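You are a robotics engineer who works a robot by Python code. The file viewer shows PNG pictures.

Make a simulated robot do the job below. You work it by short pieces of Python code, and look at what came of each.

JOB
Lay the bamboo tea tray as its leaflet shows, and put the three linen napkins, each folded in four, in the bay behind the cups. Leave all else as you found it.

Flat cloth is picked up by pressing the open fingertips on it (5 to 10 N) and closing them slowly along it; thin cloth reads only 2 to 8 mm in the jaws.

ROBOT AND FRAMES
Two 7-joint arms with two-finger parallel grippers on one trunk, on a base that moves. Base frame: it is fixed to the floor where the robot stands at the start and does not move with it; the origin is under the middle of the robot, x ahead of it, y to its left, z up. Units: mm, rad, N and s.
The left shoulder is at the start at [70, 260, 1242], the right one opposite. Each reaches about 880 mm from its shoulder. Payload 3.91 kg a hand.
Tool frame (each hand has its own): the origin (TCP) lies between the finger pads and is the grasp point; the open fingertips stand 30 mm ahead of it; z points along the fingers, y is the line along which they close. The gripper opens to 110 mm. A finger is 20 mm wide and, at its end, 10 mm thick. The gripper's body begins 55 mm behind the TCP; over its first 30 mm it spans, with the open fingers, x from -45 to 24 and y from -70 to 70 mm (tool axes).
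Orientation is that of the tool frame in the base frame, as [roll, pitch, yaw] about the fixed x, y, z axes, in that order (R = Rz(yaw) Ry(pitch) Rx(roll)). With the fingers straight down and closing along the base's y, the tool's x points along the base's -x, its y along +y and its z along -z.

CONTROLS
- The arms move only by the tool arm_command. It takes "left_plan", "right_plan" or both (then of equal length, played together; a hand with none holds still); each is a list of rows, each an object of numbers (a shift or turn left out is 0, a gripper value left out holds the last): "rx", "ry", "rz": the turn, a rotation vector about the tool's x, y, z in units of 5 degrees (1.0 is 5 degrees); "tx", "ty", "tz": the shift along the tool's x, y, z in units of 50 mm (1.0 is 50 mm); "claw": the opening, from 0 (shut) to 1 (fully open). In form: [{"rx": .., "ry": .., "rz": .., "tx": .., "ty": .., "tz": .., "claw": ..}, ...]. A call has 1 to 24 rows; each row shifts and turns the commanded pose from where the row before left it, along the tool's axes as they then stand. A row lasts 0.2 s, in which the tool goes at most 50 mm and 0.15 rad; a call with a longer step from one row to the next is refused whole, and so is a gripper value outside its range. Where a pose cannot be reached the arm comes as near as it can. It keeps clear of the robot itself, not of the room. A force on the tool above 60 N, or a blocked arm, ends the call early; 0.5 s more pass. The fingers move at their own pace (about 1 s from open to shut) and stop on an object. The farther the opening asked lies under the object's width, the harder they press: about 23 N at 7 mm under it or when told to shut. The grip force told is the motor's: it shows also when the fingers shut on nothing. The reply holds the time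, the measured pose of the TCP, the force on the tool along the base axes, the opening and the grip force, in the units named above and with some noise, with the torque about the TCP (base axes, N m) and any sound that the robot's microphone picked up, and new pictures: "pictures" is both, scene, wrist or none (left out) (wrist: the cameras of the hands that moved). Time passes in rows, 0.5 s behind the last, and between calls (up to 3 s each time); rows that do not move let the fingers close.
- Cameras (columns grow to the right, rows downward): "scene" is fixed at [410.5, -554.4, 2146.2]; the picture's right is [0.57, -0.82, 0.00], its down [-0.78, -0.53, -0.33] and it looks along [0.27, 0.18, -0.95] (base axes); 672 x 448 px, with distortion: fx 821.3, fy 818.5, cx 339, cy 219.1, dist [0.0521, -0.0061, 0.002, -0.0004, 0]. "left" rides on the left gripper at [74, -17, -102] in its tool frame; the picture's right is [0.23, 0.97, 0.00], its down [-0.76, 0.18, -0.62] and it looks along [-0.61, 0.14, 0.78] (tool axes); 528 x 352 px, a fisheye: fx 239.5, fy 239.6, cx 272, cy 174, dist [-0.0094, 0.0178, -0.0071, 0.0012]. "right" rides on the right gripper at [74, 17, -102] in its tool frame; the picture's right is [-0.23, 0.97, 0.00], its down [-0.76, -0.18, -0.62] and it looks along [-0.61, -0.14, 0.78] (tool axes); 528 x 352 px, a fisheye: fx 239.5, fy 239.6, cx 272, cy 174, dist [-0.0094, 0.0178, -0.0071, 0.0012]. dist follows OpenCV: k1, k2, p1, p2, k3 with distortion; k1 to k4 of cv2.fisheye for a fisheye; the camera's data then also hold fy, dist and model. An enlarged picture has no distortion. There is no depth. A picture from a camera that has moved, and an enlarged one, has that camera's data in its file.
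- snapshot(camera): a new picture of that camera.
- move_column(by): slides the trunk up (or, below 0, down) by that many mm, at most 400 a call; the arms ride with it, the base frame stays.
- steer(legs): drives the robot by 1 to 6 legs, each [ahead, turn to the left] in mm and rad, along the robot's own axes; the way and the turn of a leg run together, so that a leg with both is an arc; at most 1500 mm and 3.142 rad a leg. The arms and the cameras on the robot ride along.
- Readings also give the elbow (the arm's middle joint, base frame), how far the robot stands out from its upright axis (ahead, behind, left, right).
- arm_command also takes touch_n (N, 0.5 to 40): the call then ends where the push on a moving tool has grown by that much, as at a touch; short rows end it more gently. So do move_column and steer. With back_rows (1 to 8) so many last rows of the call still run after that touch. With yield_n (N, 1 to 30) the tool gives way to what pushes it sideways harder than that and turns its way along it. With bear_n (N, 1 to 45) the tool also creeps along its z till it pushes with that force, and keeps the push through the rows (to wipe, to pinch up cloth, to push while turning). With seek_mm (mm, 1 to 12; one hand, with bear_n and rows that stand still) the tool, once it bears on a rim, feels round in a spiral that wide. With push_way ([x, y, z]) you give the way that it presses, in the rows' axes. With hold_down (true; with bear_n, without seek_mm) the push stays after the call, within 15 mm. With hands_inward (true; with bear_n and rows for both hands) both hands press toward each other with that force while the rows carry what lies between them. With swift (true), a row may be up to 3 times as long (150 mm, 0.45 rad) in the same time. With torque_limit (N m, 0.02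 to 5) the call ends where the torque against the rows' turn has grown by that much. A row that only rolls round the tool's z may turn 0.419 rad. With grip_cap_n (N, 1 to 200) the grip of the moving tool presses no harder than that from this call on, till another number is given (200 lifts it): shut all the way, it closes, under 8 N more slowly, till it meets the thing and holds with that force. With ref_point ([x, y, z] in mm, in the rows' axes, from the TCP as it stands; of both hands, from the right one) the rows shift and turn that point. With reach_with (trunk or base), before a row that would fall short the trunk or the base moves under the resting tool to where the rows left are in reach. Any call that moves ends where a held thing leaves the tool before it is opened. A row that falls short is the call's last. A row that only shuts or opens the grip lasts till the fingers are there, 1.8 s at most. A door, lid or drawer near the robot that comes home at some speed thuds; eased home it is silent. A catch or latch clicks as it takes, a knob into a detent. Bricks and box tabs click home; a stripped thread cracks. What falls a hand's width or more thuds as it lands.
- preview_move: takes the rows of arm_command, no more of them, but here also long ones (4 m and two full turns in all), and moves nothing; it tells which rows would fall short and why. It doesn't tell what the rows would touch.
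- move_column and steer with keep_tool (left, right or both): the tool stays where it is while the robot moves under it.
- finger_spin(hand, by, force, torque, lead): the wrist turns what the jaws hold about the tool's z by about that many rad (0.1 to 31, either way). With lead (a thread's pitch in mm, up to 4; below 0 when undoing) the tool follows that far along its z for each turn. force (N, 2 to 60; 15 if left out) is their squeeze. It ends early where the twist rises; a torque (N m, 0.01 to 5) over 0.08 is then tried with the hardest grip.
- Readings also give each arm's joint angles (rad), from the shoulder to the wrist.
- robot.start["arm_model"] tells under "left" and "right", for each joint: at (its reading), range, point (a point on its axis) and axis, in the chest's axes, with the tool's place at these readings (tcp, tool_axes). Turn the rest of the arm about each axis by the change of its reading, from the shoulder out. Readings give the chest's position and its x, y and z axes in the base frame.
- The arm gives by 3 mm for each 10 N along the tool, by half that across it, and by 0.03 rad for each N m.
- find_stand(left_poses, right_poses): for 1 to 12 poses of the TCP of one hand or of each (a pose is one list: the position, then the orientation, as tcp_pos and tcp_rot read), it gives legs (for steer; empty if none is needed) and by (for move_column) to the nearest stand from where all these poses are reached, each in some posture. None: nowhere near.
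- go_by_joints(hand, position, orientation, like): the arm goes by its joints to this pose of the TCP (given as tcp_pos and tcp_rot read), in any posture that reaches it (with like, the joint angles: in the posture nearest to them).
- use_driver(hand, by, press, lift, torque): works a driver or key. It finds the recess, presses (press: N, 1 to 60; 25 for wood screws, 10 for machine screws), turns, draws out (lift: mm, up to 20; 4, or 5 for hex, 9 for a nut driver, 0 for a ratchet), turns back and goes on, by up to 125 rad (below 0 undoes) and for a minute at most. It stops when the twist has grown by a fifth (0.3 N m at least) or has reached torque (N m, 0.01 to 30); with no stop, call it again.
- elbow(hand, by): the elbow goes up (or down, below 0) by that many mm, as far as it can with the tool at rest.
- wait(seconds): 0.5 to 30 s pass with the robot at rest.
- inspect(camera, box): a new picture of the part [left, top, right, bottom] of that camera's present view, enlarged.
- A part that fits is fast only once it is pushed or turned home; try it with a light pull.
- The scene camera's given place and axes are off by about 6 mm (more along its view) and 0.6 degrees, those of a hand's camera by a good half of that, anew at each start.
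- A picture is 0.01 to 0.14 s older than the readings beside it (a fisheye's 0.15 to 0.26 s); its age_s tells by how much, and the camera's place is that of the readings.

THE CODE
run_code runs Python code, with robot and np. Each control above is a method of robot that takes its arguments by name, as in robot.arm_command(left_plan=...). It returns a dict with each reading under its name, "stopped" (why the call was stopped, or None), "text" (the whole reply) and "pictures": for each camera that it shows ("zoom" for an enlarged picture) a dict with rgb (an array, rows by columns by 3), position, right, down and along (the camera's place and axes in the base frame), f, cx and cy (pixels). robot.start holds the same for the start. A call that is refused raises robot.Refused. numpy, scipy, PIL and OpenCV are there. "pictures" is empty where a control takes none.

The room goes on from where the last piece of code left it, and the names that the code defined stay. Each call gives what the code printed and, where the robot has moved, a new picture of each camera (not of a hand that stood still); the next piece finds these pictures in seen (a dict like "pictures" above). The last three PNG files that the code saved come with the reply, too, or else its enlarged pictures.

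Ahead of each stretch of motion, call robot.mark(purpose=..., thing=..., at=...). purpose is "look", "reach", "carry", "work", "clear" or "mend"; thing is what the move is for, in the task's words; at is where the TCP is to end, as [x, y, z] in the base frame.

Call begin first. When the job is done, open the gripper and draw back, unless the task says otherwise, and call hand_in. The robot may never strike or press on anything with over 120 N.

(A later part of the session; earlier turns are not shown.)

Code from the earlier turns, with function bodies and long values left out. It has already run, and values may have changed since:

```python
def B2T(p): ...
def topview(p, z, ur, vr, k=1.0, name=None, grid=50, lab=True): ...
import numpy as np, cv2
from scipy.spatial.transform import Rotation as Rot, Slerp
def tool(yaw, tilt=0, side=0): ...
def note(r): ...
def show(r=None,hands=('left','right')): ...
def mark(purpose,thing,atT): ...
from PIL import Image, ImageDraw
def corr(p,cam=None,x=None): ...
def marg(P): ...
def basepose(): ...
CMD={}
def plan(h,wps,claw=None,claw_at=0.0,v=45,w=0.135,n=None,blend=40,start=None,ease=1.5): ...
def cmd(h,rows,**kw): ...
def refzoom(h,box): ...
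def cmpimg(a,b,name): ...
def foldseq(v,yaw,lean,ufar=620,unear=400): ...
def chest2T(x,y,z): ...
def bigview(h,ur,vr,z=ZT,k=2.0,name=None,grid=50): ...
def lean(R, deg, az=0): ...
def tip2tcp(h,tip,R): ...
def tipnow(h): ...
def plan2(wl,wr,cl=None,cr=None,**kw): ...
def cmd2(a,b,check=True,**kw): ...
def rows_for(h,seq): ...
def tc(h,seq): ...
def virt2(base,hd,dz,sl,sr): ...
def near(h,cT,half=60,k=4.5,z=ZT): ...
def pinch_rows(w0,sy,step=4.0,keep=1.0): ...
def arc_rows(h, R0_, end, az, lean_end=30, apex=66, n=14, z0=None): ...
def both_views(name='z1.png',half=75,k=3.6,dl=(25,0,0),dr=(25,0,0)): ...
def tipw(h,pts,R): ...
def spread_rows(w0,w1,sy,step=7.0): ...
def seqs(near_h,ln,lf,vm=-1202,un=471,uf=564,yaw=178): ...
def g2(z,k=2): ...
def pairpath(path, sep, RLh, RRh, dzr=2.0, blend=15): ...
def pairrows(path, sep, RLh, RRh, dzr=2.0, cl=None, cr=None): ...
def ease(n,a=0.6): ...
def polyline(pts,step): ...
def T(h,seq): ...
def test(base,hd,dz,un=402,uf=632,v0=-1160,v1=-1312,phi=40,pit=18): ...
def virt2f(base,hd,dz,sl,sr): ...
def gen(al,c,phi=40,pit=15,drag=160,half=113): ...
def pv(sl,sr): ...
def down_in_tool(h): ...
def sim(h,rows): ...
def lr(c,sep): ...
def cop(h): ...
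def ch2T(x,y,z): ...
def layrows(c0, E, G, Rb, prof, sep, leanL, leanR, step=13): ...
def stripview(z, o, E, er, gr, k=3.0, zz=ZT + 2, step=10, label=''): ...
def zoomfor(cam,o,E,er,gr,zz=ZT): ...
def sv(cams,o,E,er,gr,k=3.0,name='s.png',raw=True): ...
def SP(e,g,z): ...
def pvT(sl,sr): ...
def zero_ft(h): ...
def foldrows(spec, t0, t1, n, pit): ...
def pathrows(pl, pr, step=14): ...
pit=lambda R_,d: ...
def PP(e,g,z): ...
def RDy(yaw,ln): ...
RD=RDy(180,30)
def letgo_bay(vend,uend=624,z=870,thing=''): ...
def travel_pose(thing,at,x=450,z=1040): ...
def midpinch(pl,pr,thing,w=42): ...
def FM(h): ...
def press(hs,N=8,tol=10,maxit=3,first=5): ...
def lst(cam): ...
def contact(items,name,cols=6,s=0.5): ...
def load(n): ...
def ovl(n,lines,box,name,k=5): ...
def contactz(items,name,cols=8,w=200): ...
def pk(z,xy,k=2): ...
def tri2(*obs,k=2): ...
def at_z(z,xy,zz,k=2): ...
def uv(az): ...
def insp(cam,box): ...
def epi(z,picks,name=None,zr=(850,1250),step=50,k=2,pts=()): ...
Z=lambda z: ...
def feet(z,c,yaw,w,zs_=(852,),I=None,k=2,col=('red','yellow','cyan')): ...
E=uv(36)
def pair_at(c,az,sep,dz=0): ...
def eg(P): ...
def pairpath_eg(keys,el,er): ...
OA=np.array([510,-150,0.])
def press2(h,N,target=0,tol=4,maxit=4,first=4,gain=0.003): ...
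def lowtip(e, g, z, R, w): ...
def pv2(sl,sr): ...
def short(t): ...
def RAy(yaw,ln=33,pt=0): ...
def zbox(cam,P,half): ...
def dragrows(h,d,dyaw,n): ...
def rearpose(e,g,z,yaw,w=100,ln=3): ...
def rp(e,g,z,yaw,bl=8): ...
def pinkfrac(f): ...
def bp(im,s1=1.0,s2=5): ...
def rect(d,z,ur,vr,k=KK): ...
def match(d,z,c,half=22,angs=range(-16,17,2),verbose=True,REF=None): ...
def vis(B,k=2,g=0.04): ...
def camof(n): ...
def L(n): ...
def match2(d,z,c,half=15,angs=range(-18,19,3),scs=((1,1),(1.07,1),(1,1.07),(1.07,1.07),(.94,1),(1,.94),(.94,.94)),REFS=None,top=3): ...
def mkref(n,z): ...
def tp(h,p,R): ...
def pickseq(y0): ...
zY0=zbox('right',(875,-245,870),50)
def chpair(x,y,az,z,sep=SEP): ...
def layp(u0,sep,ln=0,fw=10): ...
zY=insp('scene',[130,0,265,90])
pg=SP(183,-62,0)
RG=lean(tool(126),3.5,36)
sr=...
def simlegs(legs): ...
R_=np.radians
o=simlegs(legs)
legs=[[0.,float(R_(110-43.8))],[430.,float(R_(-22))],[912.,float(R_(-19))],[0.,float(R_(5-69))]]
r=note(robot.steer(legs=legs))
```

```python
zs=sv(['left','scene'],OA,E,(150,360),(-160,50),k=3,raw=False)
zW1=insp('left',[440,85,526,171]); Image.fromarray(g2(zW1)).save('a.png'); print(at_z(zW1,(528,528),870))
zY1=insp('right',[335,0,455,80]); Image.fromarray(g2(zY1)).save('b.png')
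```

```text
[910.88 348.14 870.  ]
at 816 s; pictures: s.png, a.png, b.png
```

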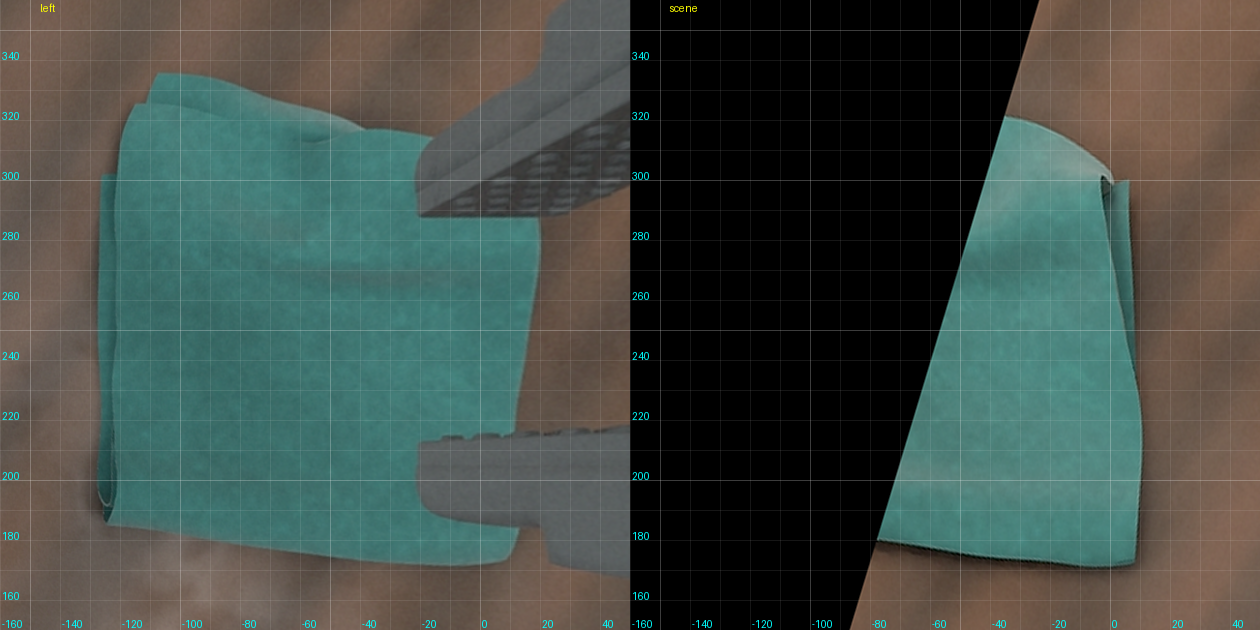

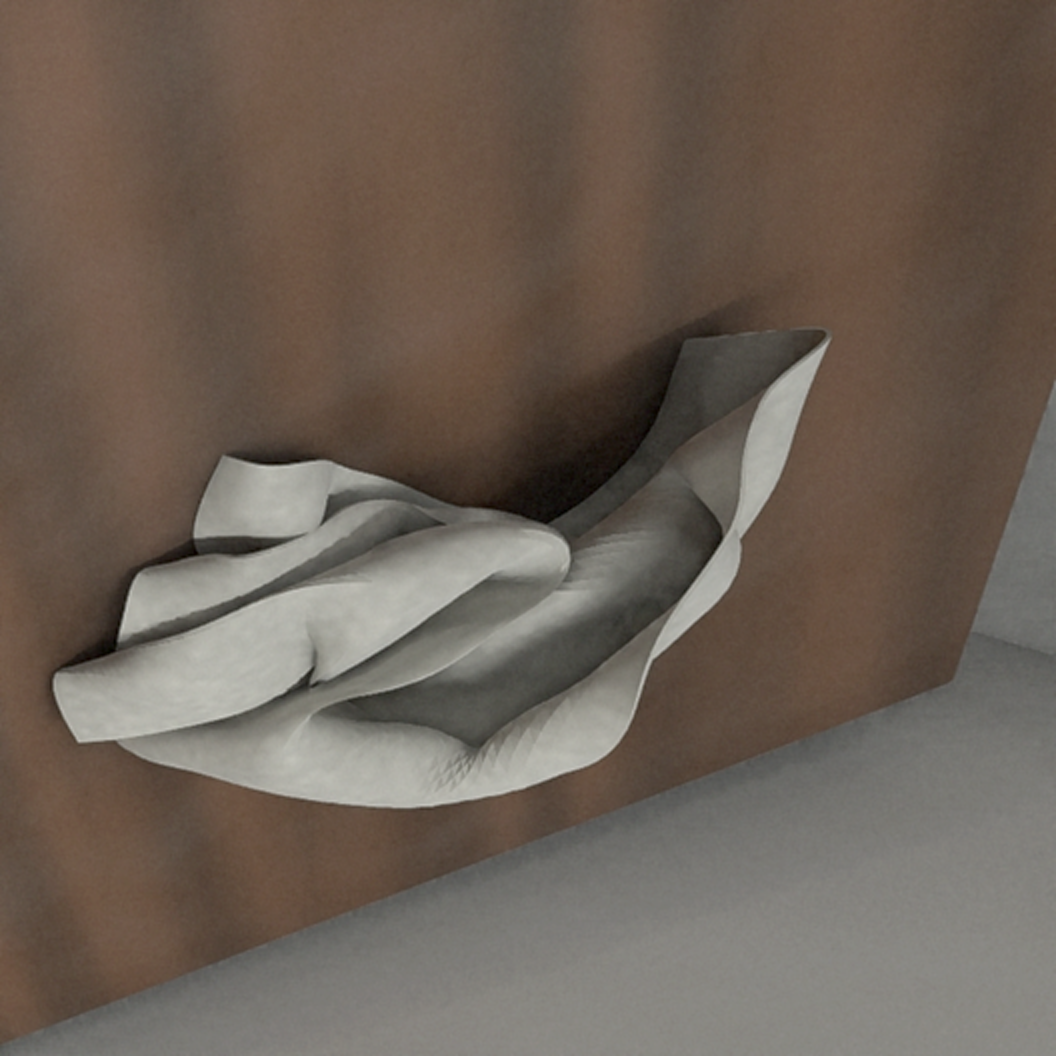

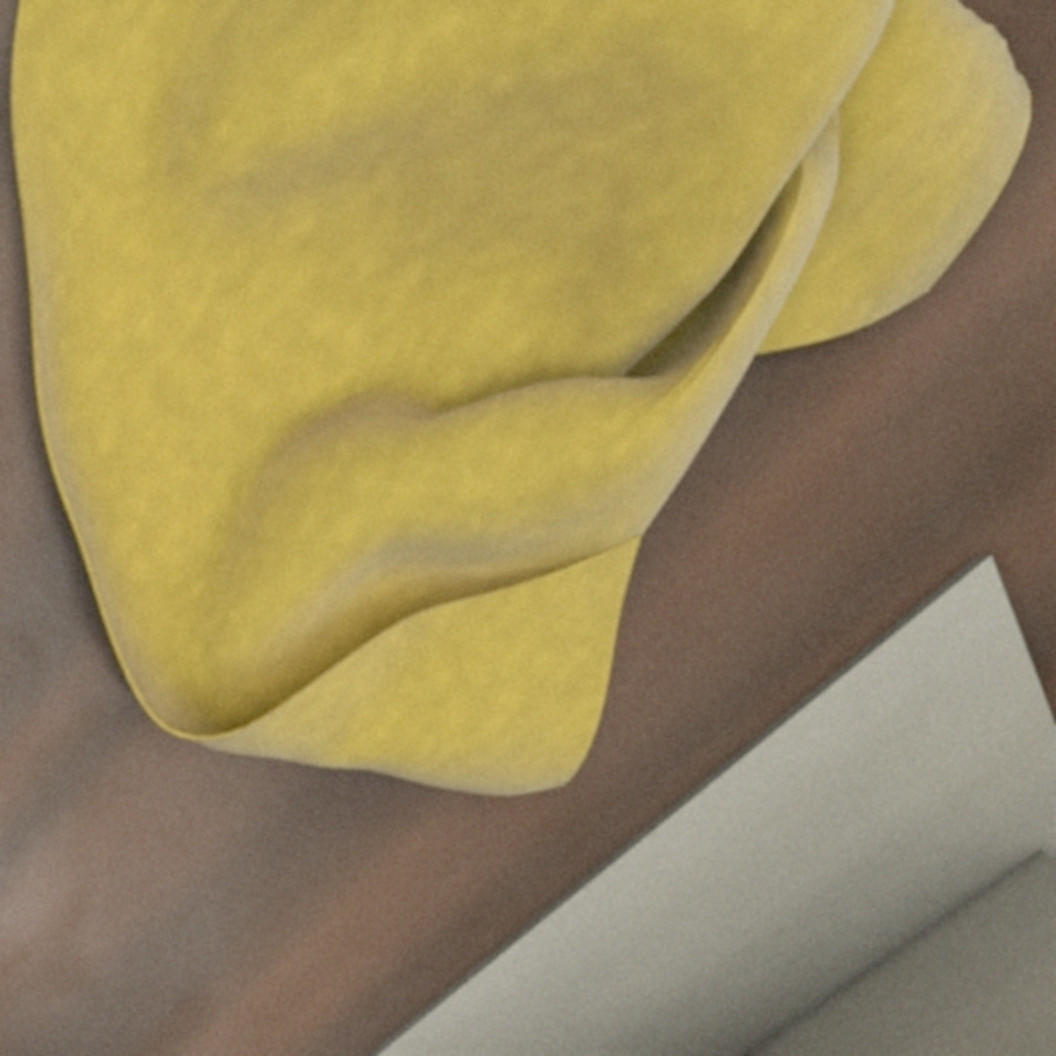

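```python
azp=29; pg=SP(177,-60,0)+10*uv(azp); RG=lean(tool(azp+90),3.5,azp)
wr=[(tip2tcp('right',pg+[0,-15,935],lean(tool(azp+100),3.5,azp)),lean(tool(azp+100),3.5,azp),30),tp('right',pg+Z(862),RG)]
wl=[tp('left',(735,190,1020),tool(300))]
a,b=plan2(wl,wr,cr=30,v=40); print(len(a))
mark('reach','teal napkin',wr[-1][0]); r=cmd2(a,b); zero_ft('right')
z2=zbox('right',pg+Z(856),70); feet(z2,pg,azp+90,30,zs_=(852,860)).save('a.png')
```

```text
17
t 820.2 stopped: None
left T [ 733.6  190.3 1049.6] yaw -60.2 z [-0.001, 0.002, -1.0] F [ 0.1 -0.4 -0.6] M [ 0.02  0.   -0.01] w 29.9 g 0.1 q [ 2.04  0.45 -2.2   1.55 -1.17  0.43  1.46] elb [ 527.  302. 1380.]
right T [625.3   6.7 890.8] yaw 119.1 z [0.055, 0.025, -0.998] F [ 0.4  0.5 -0.3] M [-0.06  0.07 -0.01] w 30.3 g 0.0 q [ 1.62 -0.28 -1.95  1.41 -1.18  0.04  1.31] elb [ 620. -220. 1241.]
  | left joints allow a turn about the tool's z of: [4.538, -1.571]
  | right joints allow a turn about the tool's z of: [1.745, -4.538]
  | stops so far: 5, the hardest at 73 N
at 820 s; pictures: scene, right, left, a.png
```

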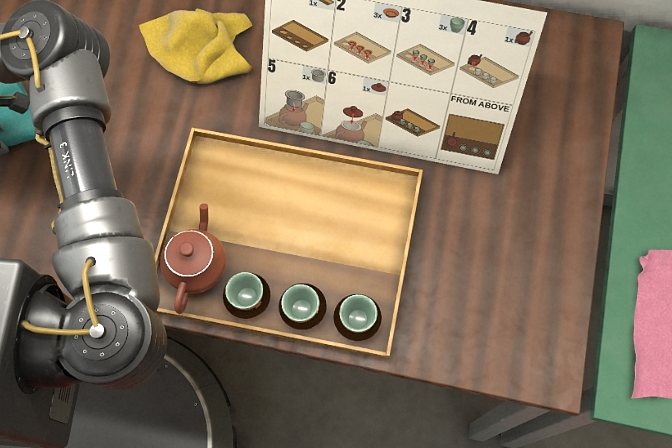

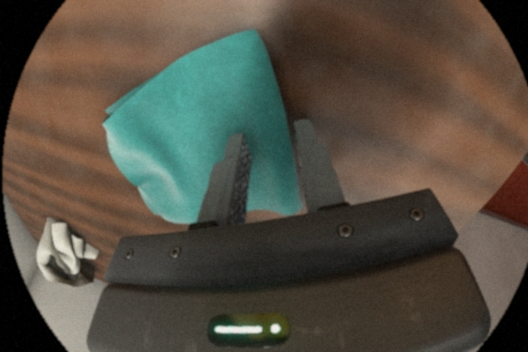

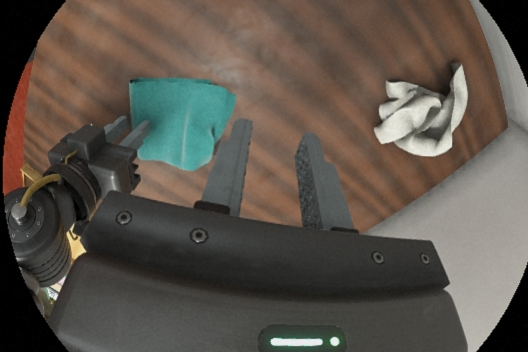

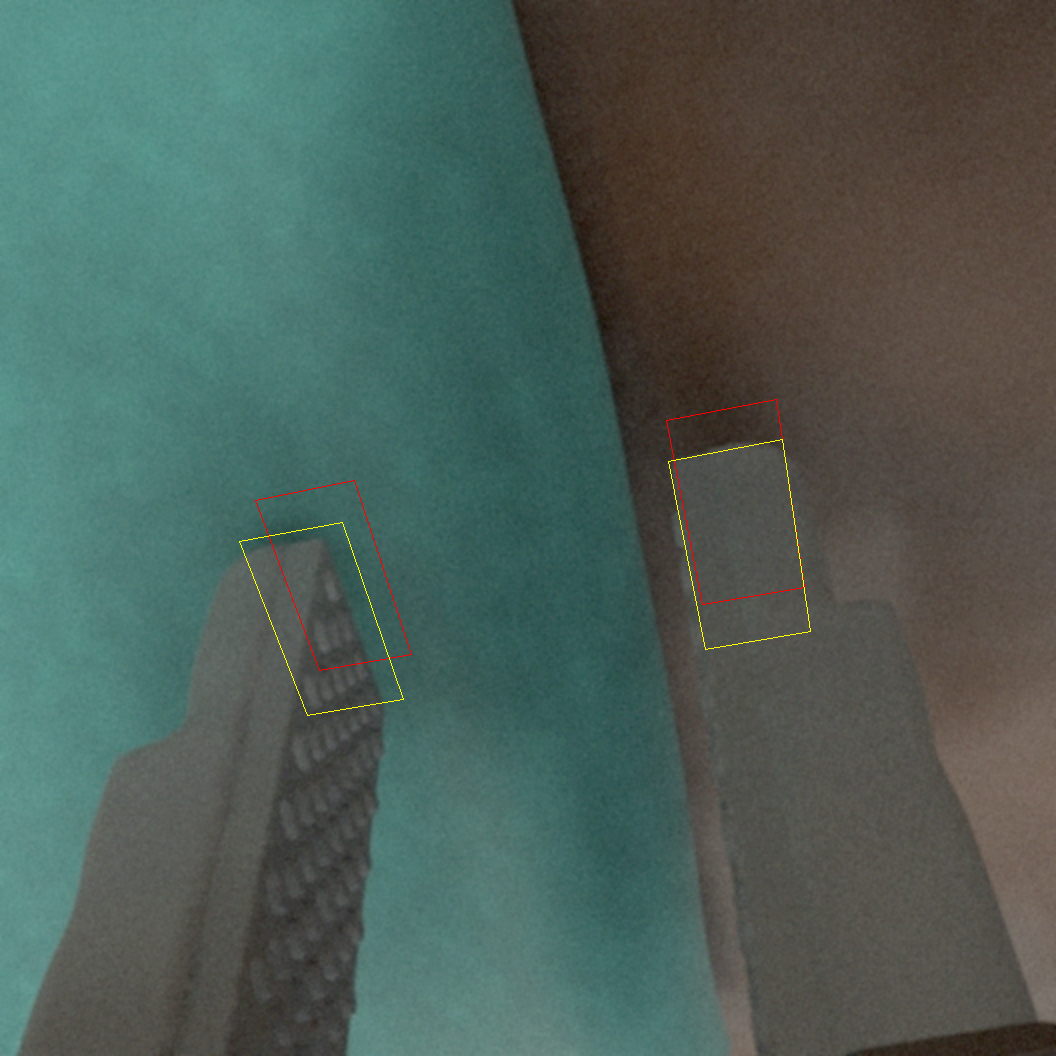

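```python
zW2=zbox('left',(905,335,880),58)
mark('work','teal napkin',tip2tcp('right',pg+Z(852),RG))
r=press(['right'],N=6); print(tipnow('right'))
r=note(robot.arm_command(right_plan=pinch_rows(30,-1),bear_n=6)); CMD.pop('right',None); show(r,['right']); print(tipnow('right'))
z2=zbox('right',pg+Z(856),110); Image.fromarray(g2(z2)).save('a.png'); z3=zbox('left',pg+Z(856)+20*E,50); Image.fromarray(g2(z3)).save('b.png')
```

```text
{'right': (10.8, 0.9)}
{'right': (22.3, 6.0)}
{'right': (14.3, 6.9)}
{'right': (-3.6, 5.4)}
[627.75   8.48 851.74]
t 825.9 stopped: None
right T [637.1  13.4 881.4] yaw 119.0 z [0.047, 0.024, -0.999] F [-0.7 -0.6  5.2] M [-0.06  0.12 -0.01] w 2.8 g 22.8 q [ 1.59 -0.31 -1.97  1.31 -1.16  0.08  1.24] elb [ 615. -212. 1232.]
  | right joints allow a turn about the tool's z of: [1.92, -4.363]
  | stops so far: 5, the hardest at 73 N
[638.6   14.9  852.44]
at 826 s; pictures: scene, right, a.png, b.png
```

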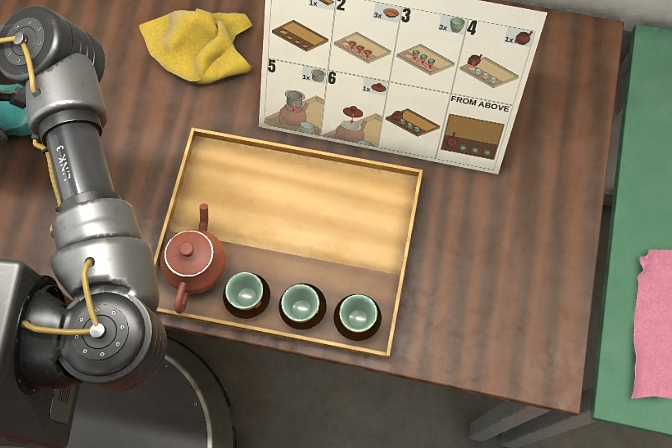

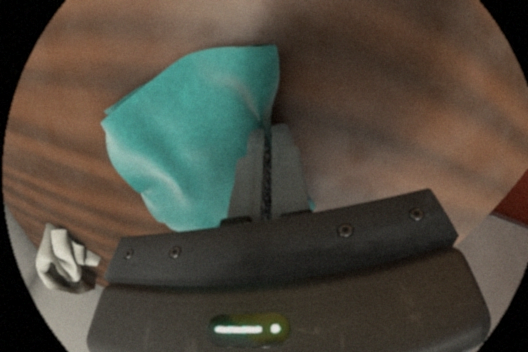

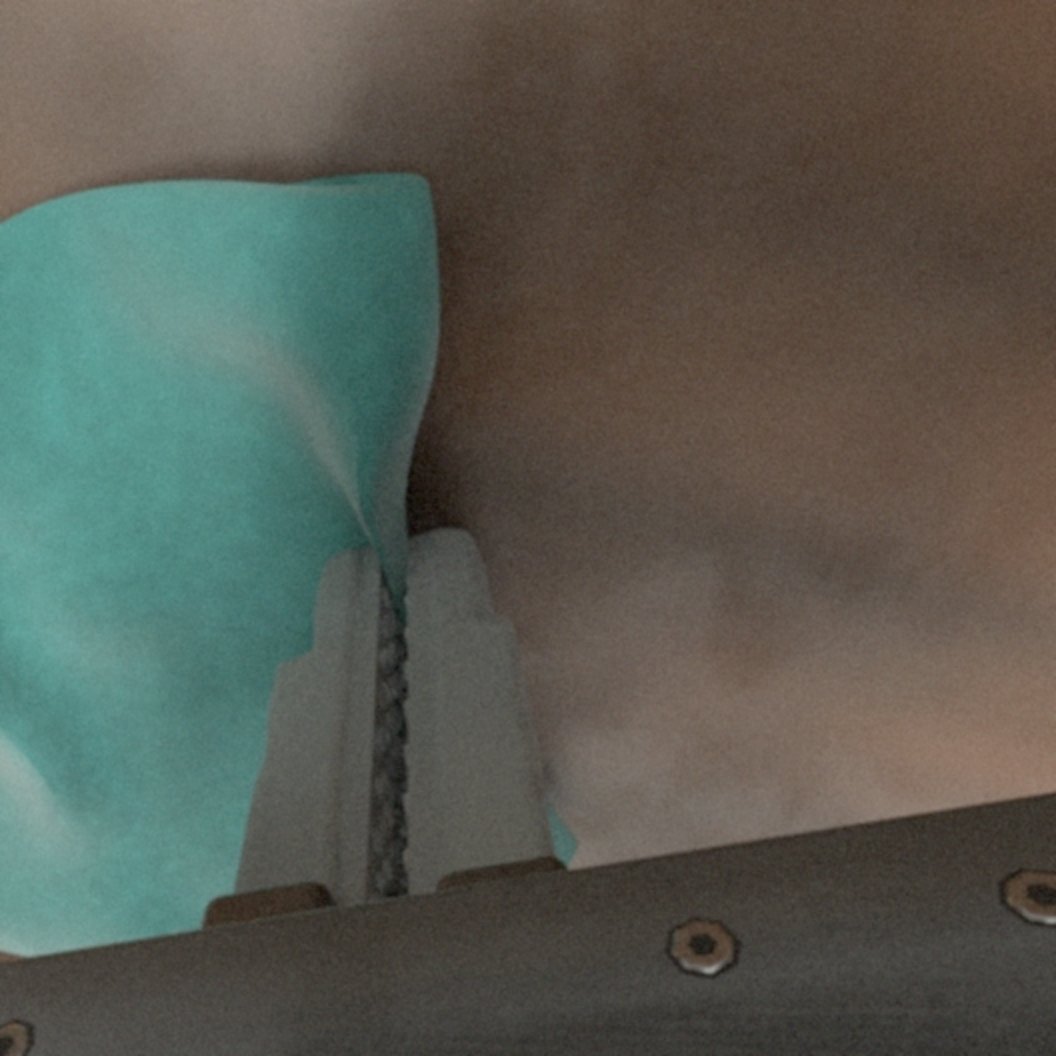

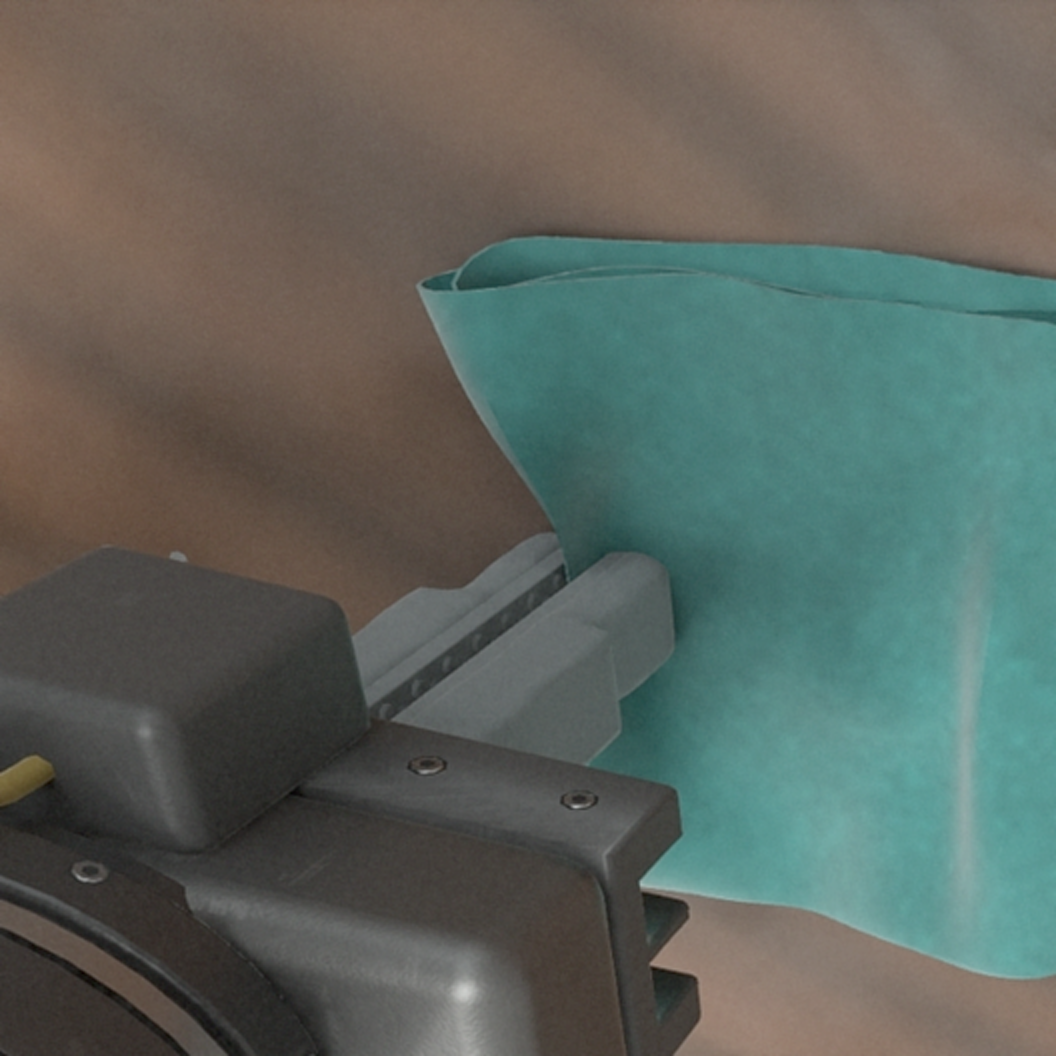

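```python
def wp(p,yaw,ln,bl=25): R=RDy(yaw,ln); return (tip2tcp('right',p,R),R,bl)
wr=[wp((620,-14,860),130,14,15),wp((597,-105,866),164,26,35),wp((618,-188,872),184,30,30),wp((631,-262,890),181,30)[:2]]
rows=plan('right',wr,v=17); print(len(rows),robot.preview_move(right_plan=rows[:24])['text'])
mark('carry','teal napkin',tip2tcp('right',(616,-682,868),RD)); r=cmd('right',rows); show(r,['right'])
z2=zbox('right',(631,-200,856),130); z3=zbox('left',(631,-200,856),50); z1=zbox('scene',(631,-220,856),75)
Image.fromarray(g2(z2)).save('a.png'); topview(corr(z3),856,(520,740),(-330,-80),k=3,name='b.png',grid=20); topview(corr(z1),856,(520,740),(-330,-80),k=3,name='c.png',grid=20)
```

```text
20 every row is in reach
t 830.3 stopped: None
right T [ 631.7 -277.8  911.3] yaw -178.9 z [-0.012, 0.502, -0.865] F [0.4 0.2 0.3] M [-0.05  0.06 -0.01] w 2.7 g 22.6 q [ 1.68  0.81 -2.14  2.14 -0.59 -0.06 -0.28] elb [ 588. -614. 1251.]
  | right joints allow a turn about the tool's z of: [3.316, -2.793]
  | stops so far: 5, the hardest at 73 N
at 830 s; pictures: scene, right, a.png, b.png, c.png
```

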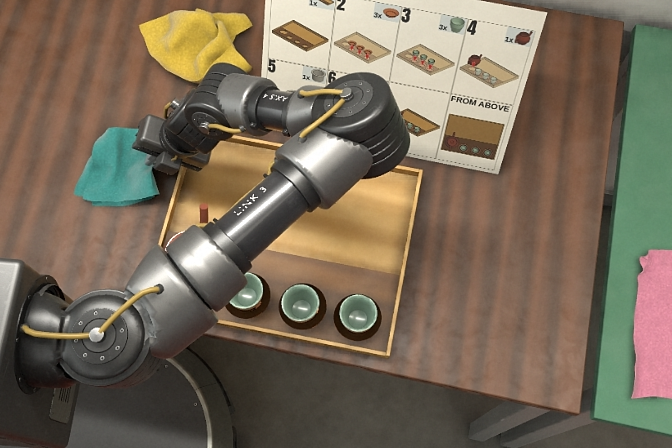

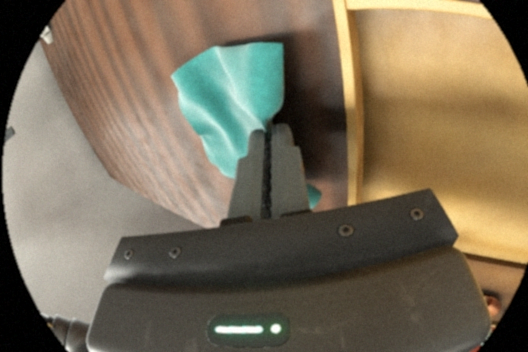

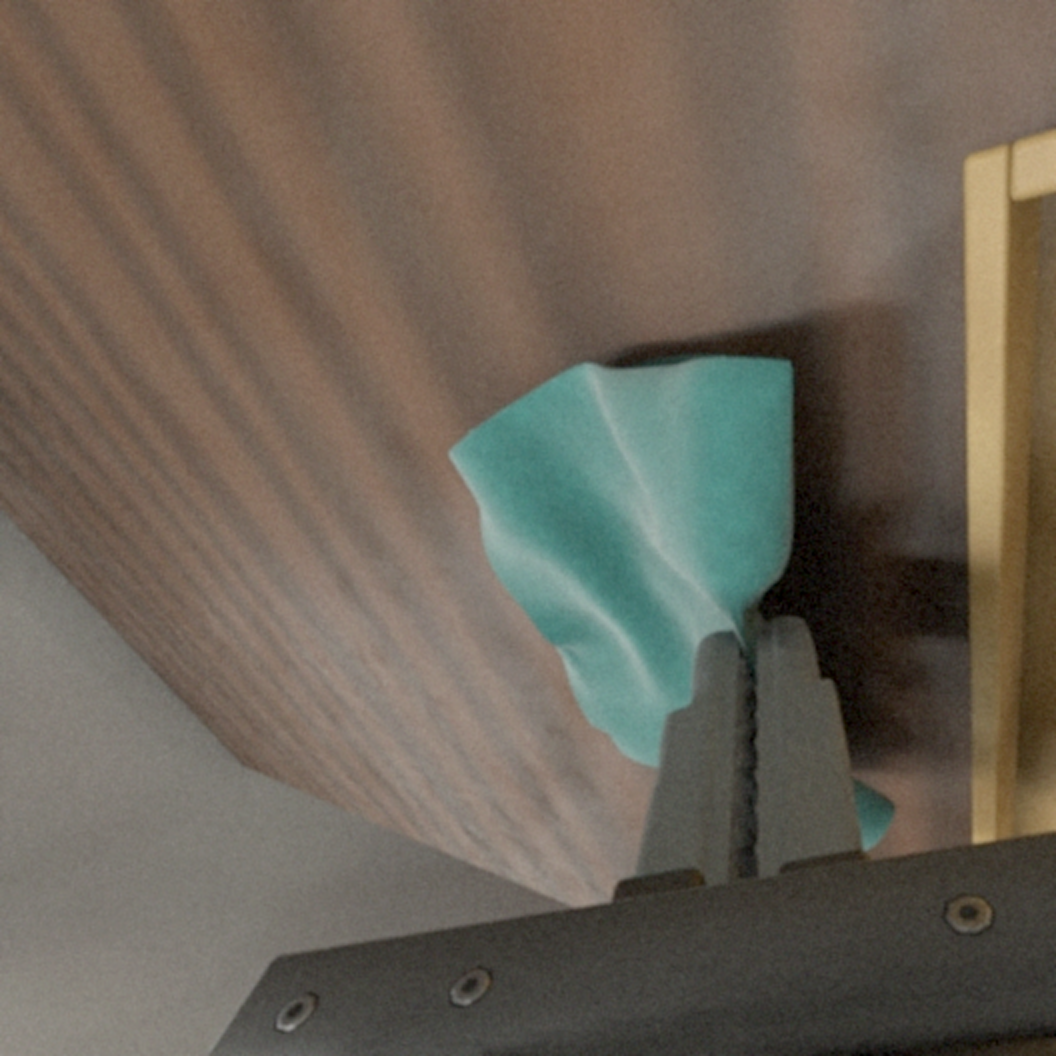

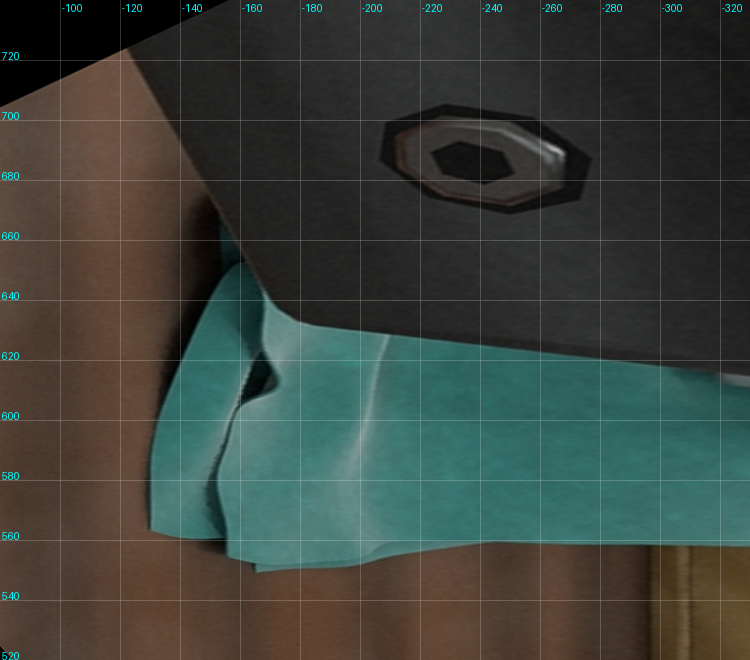

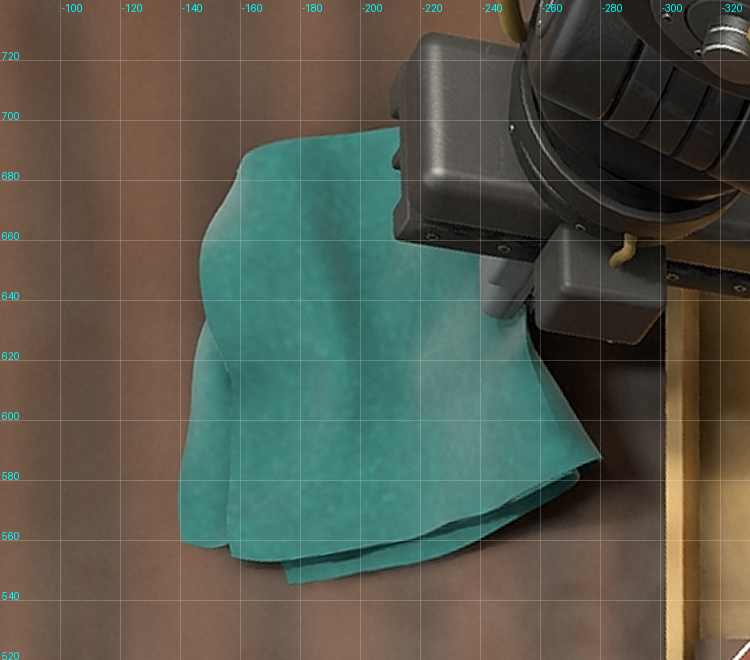

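```python
wr=[wp((631,-300,902),180,30,15),wp((630,-385,899),180,30,30),wp((625,-470,884),180,30,30),wp((619,-570,872),180,30)[:2]]
rows=plan('right',wr,v=19); print(len(rows),robot.preview_move(right_plan=rows[:24])['text'])
r=cmd('right',rows); show(r,['right'])
z2=zbox('right',(620,-520,862),130); z1=zbox('scene',(620,-520,862),75)
Image.fromarray(g2(z2)).save('a.png'); topview(corr(z1),862,(510,730),(-640,-390),k=3,name='c.png',grid=20)
```

```text
18 every row is in reach
t 834.3 stopped: None
right T [ 619.2 -585.6  896.6] yaw 180.0 z [-0.004, 0.502, -0.865] F [ 0.5 -0.1  0.1] M [0.   0.09 0.01] w 2.7 g 23.6 q [ 1.73  1.43 -2.15  1.75 -0.93  0.43 -1.12] elb [ 400. -752. 1232.]
  | right joints allow a turn about the tool's z of: [4.014, -1.92]
  | stops so far: 5, the hardest at 73 N
at 834 s; pictures: scene, right, a.png, c.png
```

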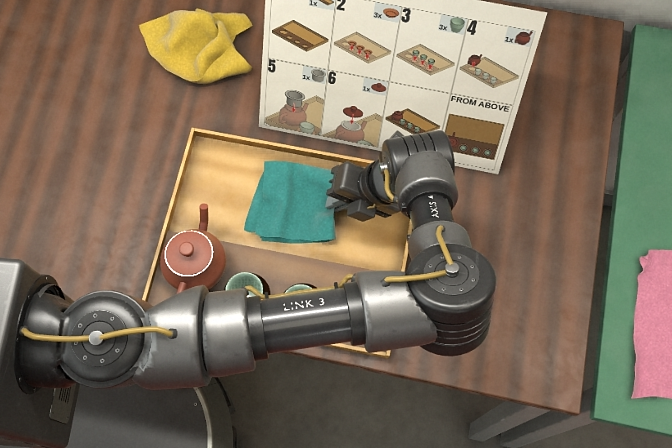

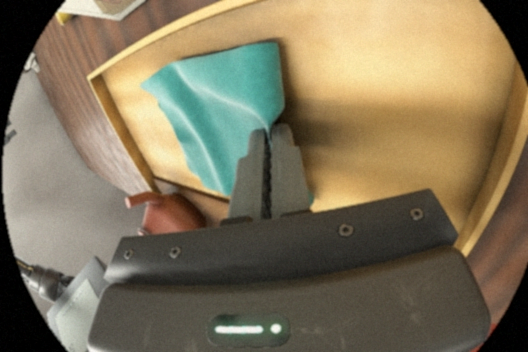

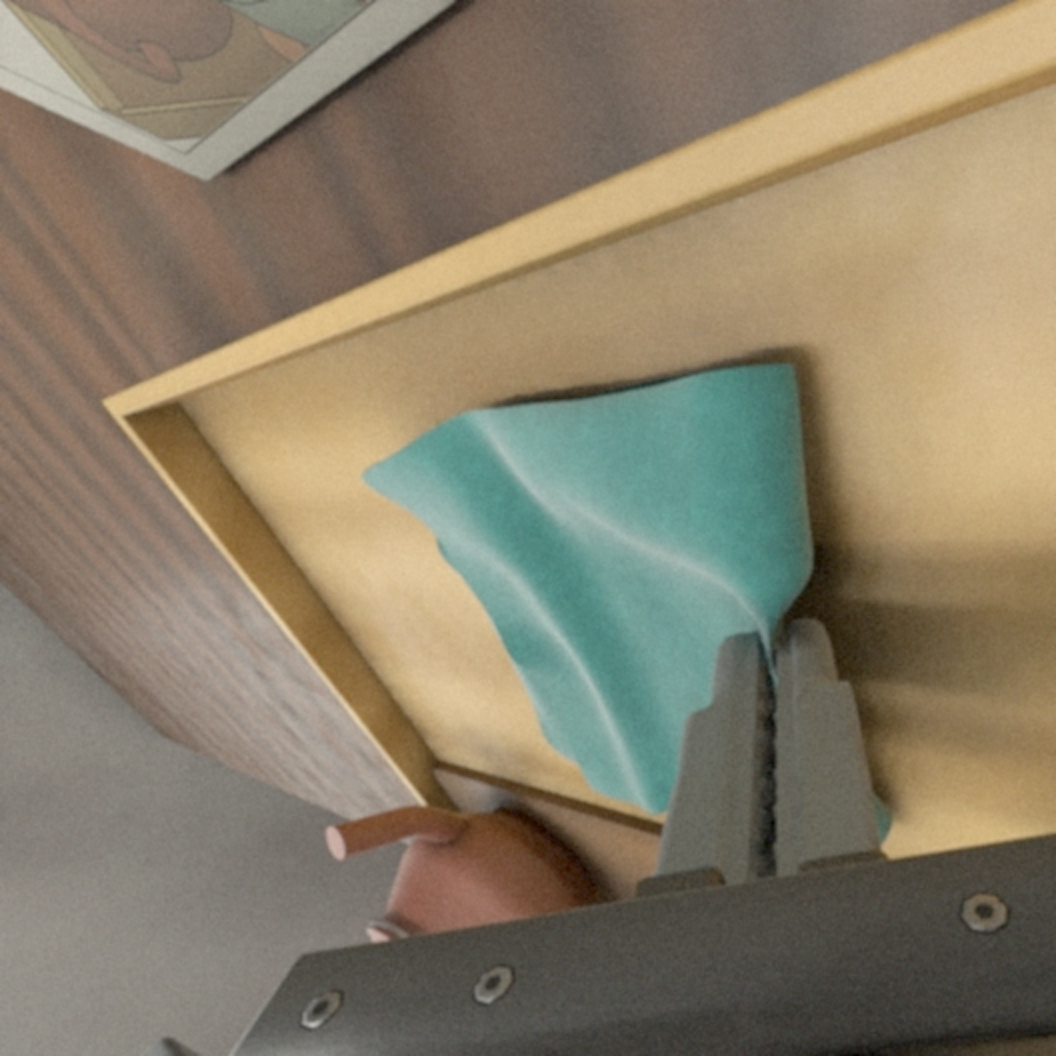

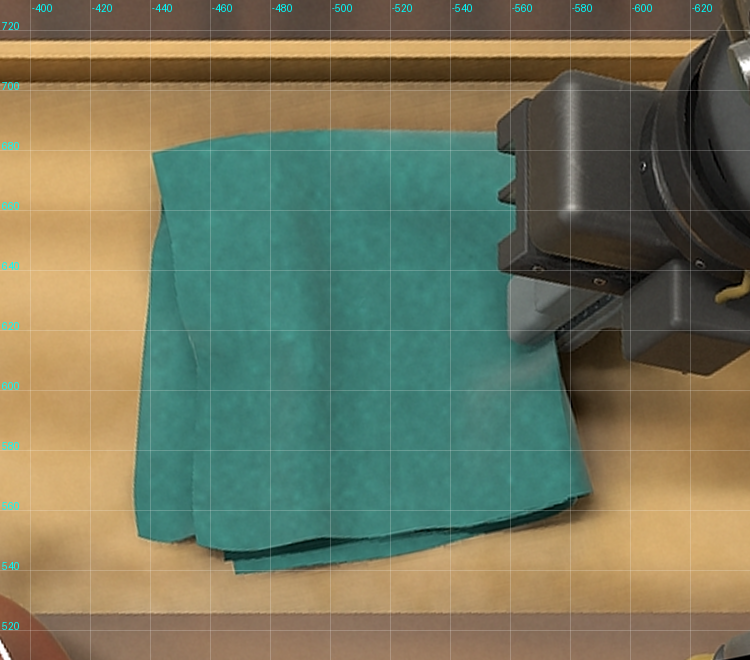

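```python
r=letgo_bay(-677,uend=619,z=868.5,thing='teal napkin')
z2=zbox('right',(620,-620,862),130); z1=zbox('scene',(620,-620,862),60)
Image.fromarray(g2(z2)).save('a.png'); topview(corr(z1),862,(510,730),(-730,-480),k=3,name='c.png',grid=20)
```

```text
t 839.1 stopped: None
right T [ 619.  -724.7  963.1] yaw 180.0 z [0.0, 0.504, -0.864] F [ 0.2 -0.4  0.2] M [0.04 0.05 0.  ] w 17.7 g 0.0 q [ 1.88  1.43 -2.1   1.21 -1.44  0.65 -1.7 ] elb [ 403. -751. 1246.]
  | right joints allow a turn about the tool's z of: [4.712, -1.222]
  | stops so far: 5, the hardest at 73 N
at 839 s; pictures: scene, right, a.png, c.png
```

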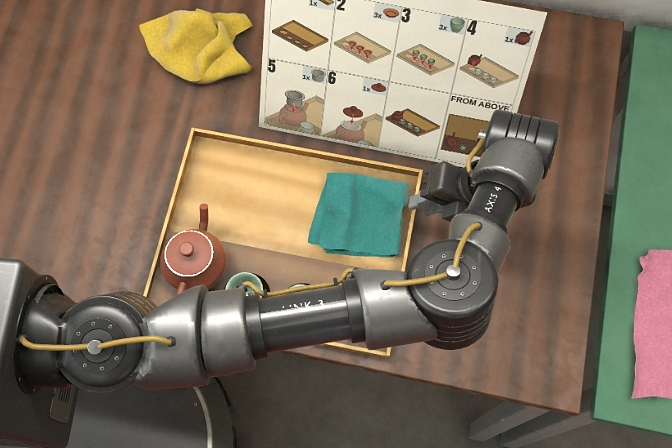

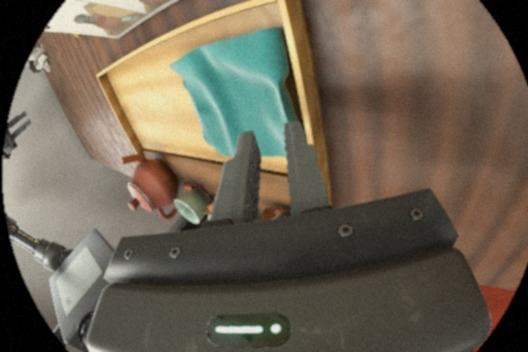

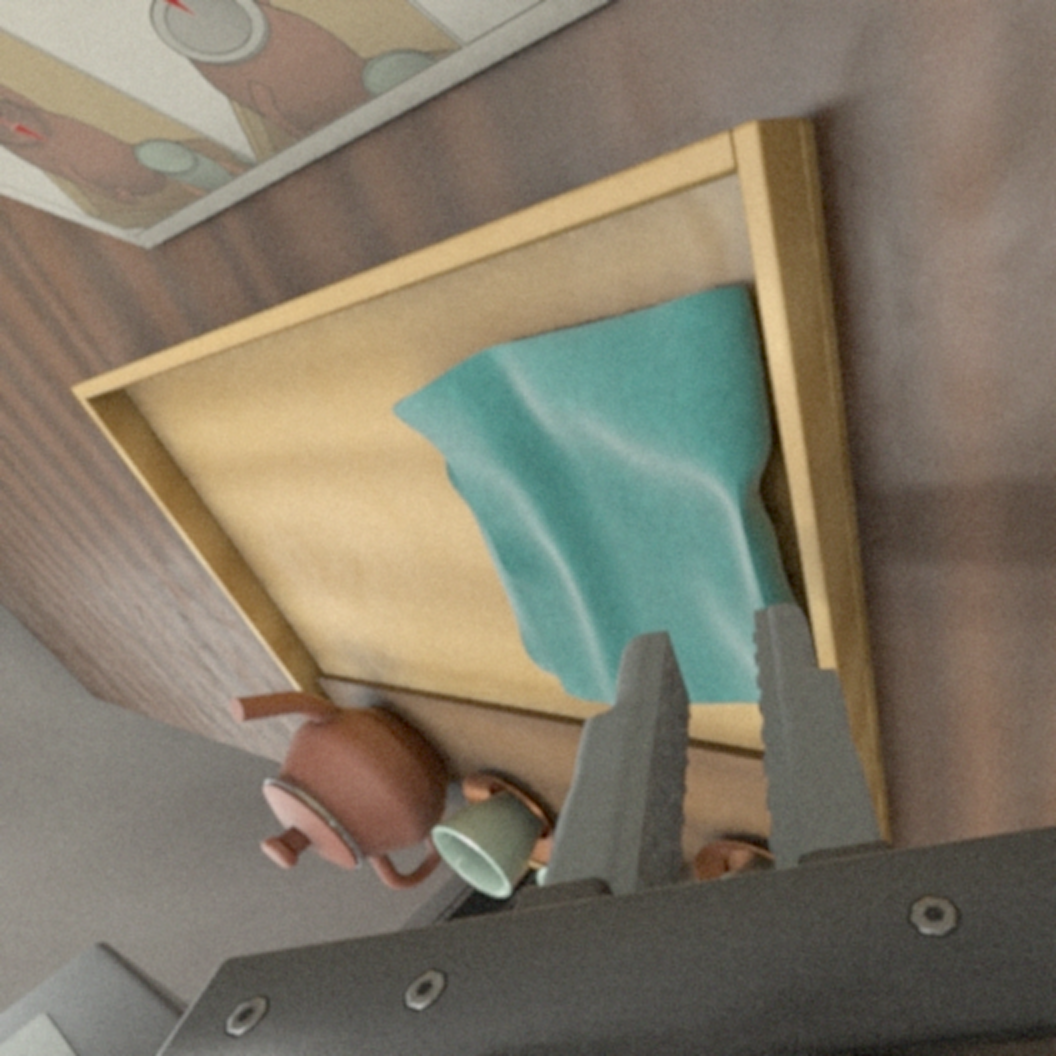

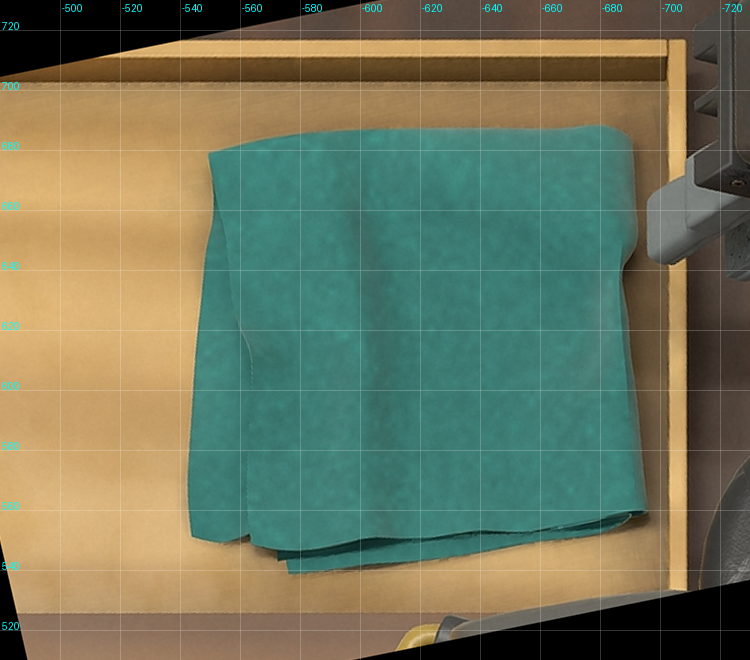

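```python
A=tri2((zY,(94,254)),(zY0,(908,757))); B=tri2((zY,(1006,451)),(zY0,(198,285))); tri2((zY,(1006,451)),(zY1,(640,538))); D=tri2((zY,(1216,251)),(zY0,(65,298)))
print([at_z(zY,p,853).round() for p in ((94,254),(145,380),(200,530),(250,195),(380,143))])
b0,hd=basepose()
for dh in (0,-10,-20):
  for dz in (0,-80):
    out=[]
    for ln in (0,10,20,28):
        RA_=lean(tool(215),ln,35)
        out.append((ln,virt2f(b0,hd+dh,dz,[tp('left',(780,-60,980),tool(250)),tp('left',(893,-180,852),RA_)],[tp('right',ch2T(450,-330,1000),tool(150))]*2)[-14:]))
    print(dh,dz,out)
```

```text
[ 901.2 -155.4  850.6] [0.6 0.6]
[ 877.1 -337.5  879.9] [0.9 0.9]
[ 875.3 -337.4  882.4] [0.9 0.9]
[ 941.2 -358.4  851.6] [1.6 1.6]
[array([ 900., -156.,  853.]), array([ 876., -172.,  853.]), array([ 848., -190.,  853.]), array([ 918., -180.,  853.]), array([ 933., -201.,  853.])]
0 0 [(0, 's at the 127.0'), (10, 's at the 130.0'), (20, 't the sh 134.0'), (28, 't the sh 136.0')]
0 -80 [(0, 's at the 128.0'), (10, "ot's bod 132.0"), (20, 't the sh 134.0'), (28, 't the sh 137.0')]
-10 0 [(0, 'at the sh 64.0'), (10, 'is at the 52.0'), (20, 'is at the 43.0'), (28, 'at the sh 47.0')]
-10 -80 [(0, 'at the sh 58.0'), (10, 'is at the 42.0'), (20, 'is at the 32.0'), (28, 'at the sh 36.0')]
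-20 0 [(0, ' at the sh 6.0'), (10, 'OK'), (20, 'OK'), (28, 'OK')]
-20 -80 [(0, 'OK'), (10, 'OK'), (20, 'OK'), (28, 'OK')]
at 839 s; pictures: scene
```

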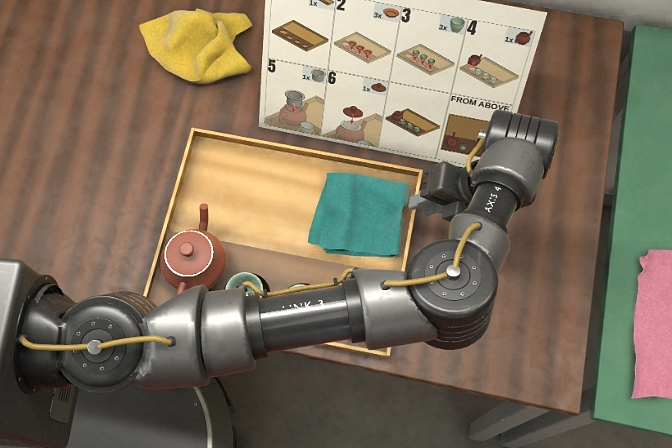

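```python
b0,hd=basepose(); tr=tipnow('right')
RLt=tool(232+hd); RRt=tool(150+hd)
wl=[tp('left',ch2T(620,205,985),RLt)]
wr=[(tip2tcp('right',tr+[-25,25,70],RDy(178,22)),RDy(178,22),40),tp('right',ch2T(470,-290,1040),RRt)]
a,b=plan2(wl,wr,cl=24,cr=26,v=42); print(len(a))
mark('reach','yellow napkin',(890,-176,882)); r=cmd2(a,b)
r=note(robot.steer(legs=[[0.,float(np.radians(-17.5-hd))]])); CMD.clear(); show(r); print(basepose())
zA=zbox('left',(890,-180,853),60); Image.fromarray(g2(zA)).save('a.png')
```

```text
12
NOT MOVED right hand would fall short: row 2, 3 (row 2: joint 3, 5 at its end (1 is at the shoulder); short by 21.0 mm and 0.035 rad; another posture of the arm reaches the last pose; with reach_with the robot looks for a place from which the rows are in reach)
Traceback (most recent call last):
  File "code377", line 7, in <module>
    mark('reach','yellow napkin',(890,-176,882)); r=cmd2(a,b)
                                                    ~~~~^^^^^
  File "code90", line 17, in cmd2
    if 'every row' not in t: print('NOT MOVED',t); raise RuntimeError('reach')
                                                   ^^^^^^^^^^^^^^^^^^^^^^^^^^^
RuntimeError: reach
at 839 s; pictures: scene
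```

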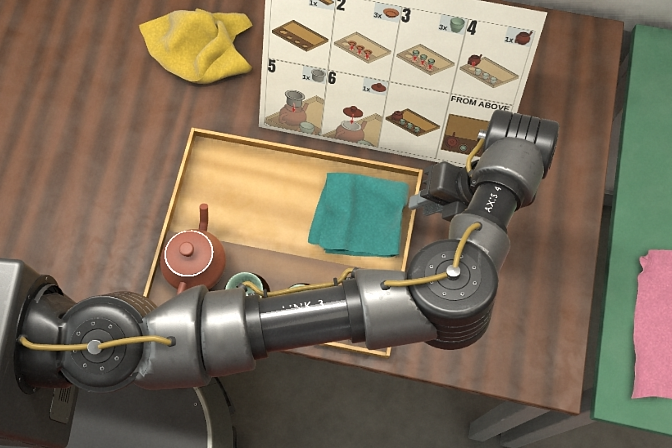

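```python
wr=[(tip2tcp('right',tr+[-10,90,45],RDy(176,18)),RDy(176,18),40),tp('right',ch2T(470,-290,1040),RRt)]
a,b=plan2(wl,wr,cl=24,cr=26,v=42); print(len(a))
r=cmd2(a,b)
r=note(robot.steer(legs=[[0.,float(np.radians(-17.5-hd))]])); CMD.clear(); show(r); print(basepose())
zA=zbox('left',(890,-180,853),60); Image.fromarray(g2(zA)).save('a.png')
```

```text
11
t 841.8 stopped: None
left T [ 775.8  131.4 1015.3] yaw -121.7 z [-0.004, 0.0, -1.0] F [ 0.   0.  -0.4] M [-0.02 -0.   -0.02] w 23.9 g 0.0 q [ 1.92  0.27 -2.19  1.33 -1.14  0.46  0.39] elb [ 568.  240. 1349.]
right T [ 681.9 -378.7 1067.9] yaw 156.2 z [-0.0, -0.0, -1.0] F [ 0.4  0.1 -0.6] M [-0.01  0.06 -0.02] w 25.7 g 0.1 q [ 2.14  0.7  -2.08  2.06 -1.26  0.32  0.25] elb [ 571. -584. 1389.]
  | left joints allow a turn about the tool's z of: [3.491, -2.618]
  | right joints allow a turn about the tool's z of: [2.618, -3.316]
  | stops so far: 5, the hardest at 73 N
t 843.6 stopped: None
left T [ 835.7 -134.7 1014.7] yaw -145.9 z [-0.004, -0.001, -1.0] F [ 0.2 -0.1 -0.5] M [ 0.02  0.04 -0.03] w 23.9 g 0.1 q [ 1.92  0.27 -2.19  1.33 -1.14  0.45  0.39] elb [ 690.   49. 1349.]
right T [ 541.  -560.5 1068.6] yaw 132.0 z [0.002, -0.001, -1.0] F [ 0.9  0.5 -0.2] M [-0.05  0.12 -0.01] w 25.7 g 0.1 q [ 2.14  0.7  -2.08  2.06 -1.26  0.32  0.25] elb [ 355. -704. 1389.]
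  | stops so far: 5, the hardest at 73 N
(array([ 183.6 , -139.49, 1236.8 ]), np.float64(-17.94880389299223))
at 844 s; pictures: scene, right, left, a.png
```

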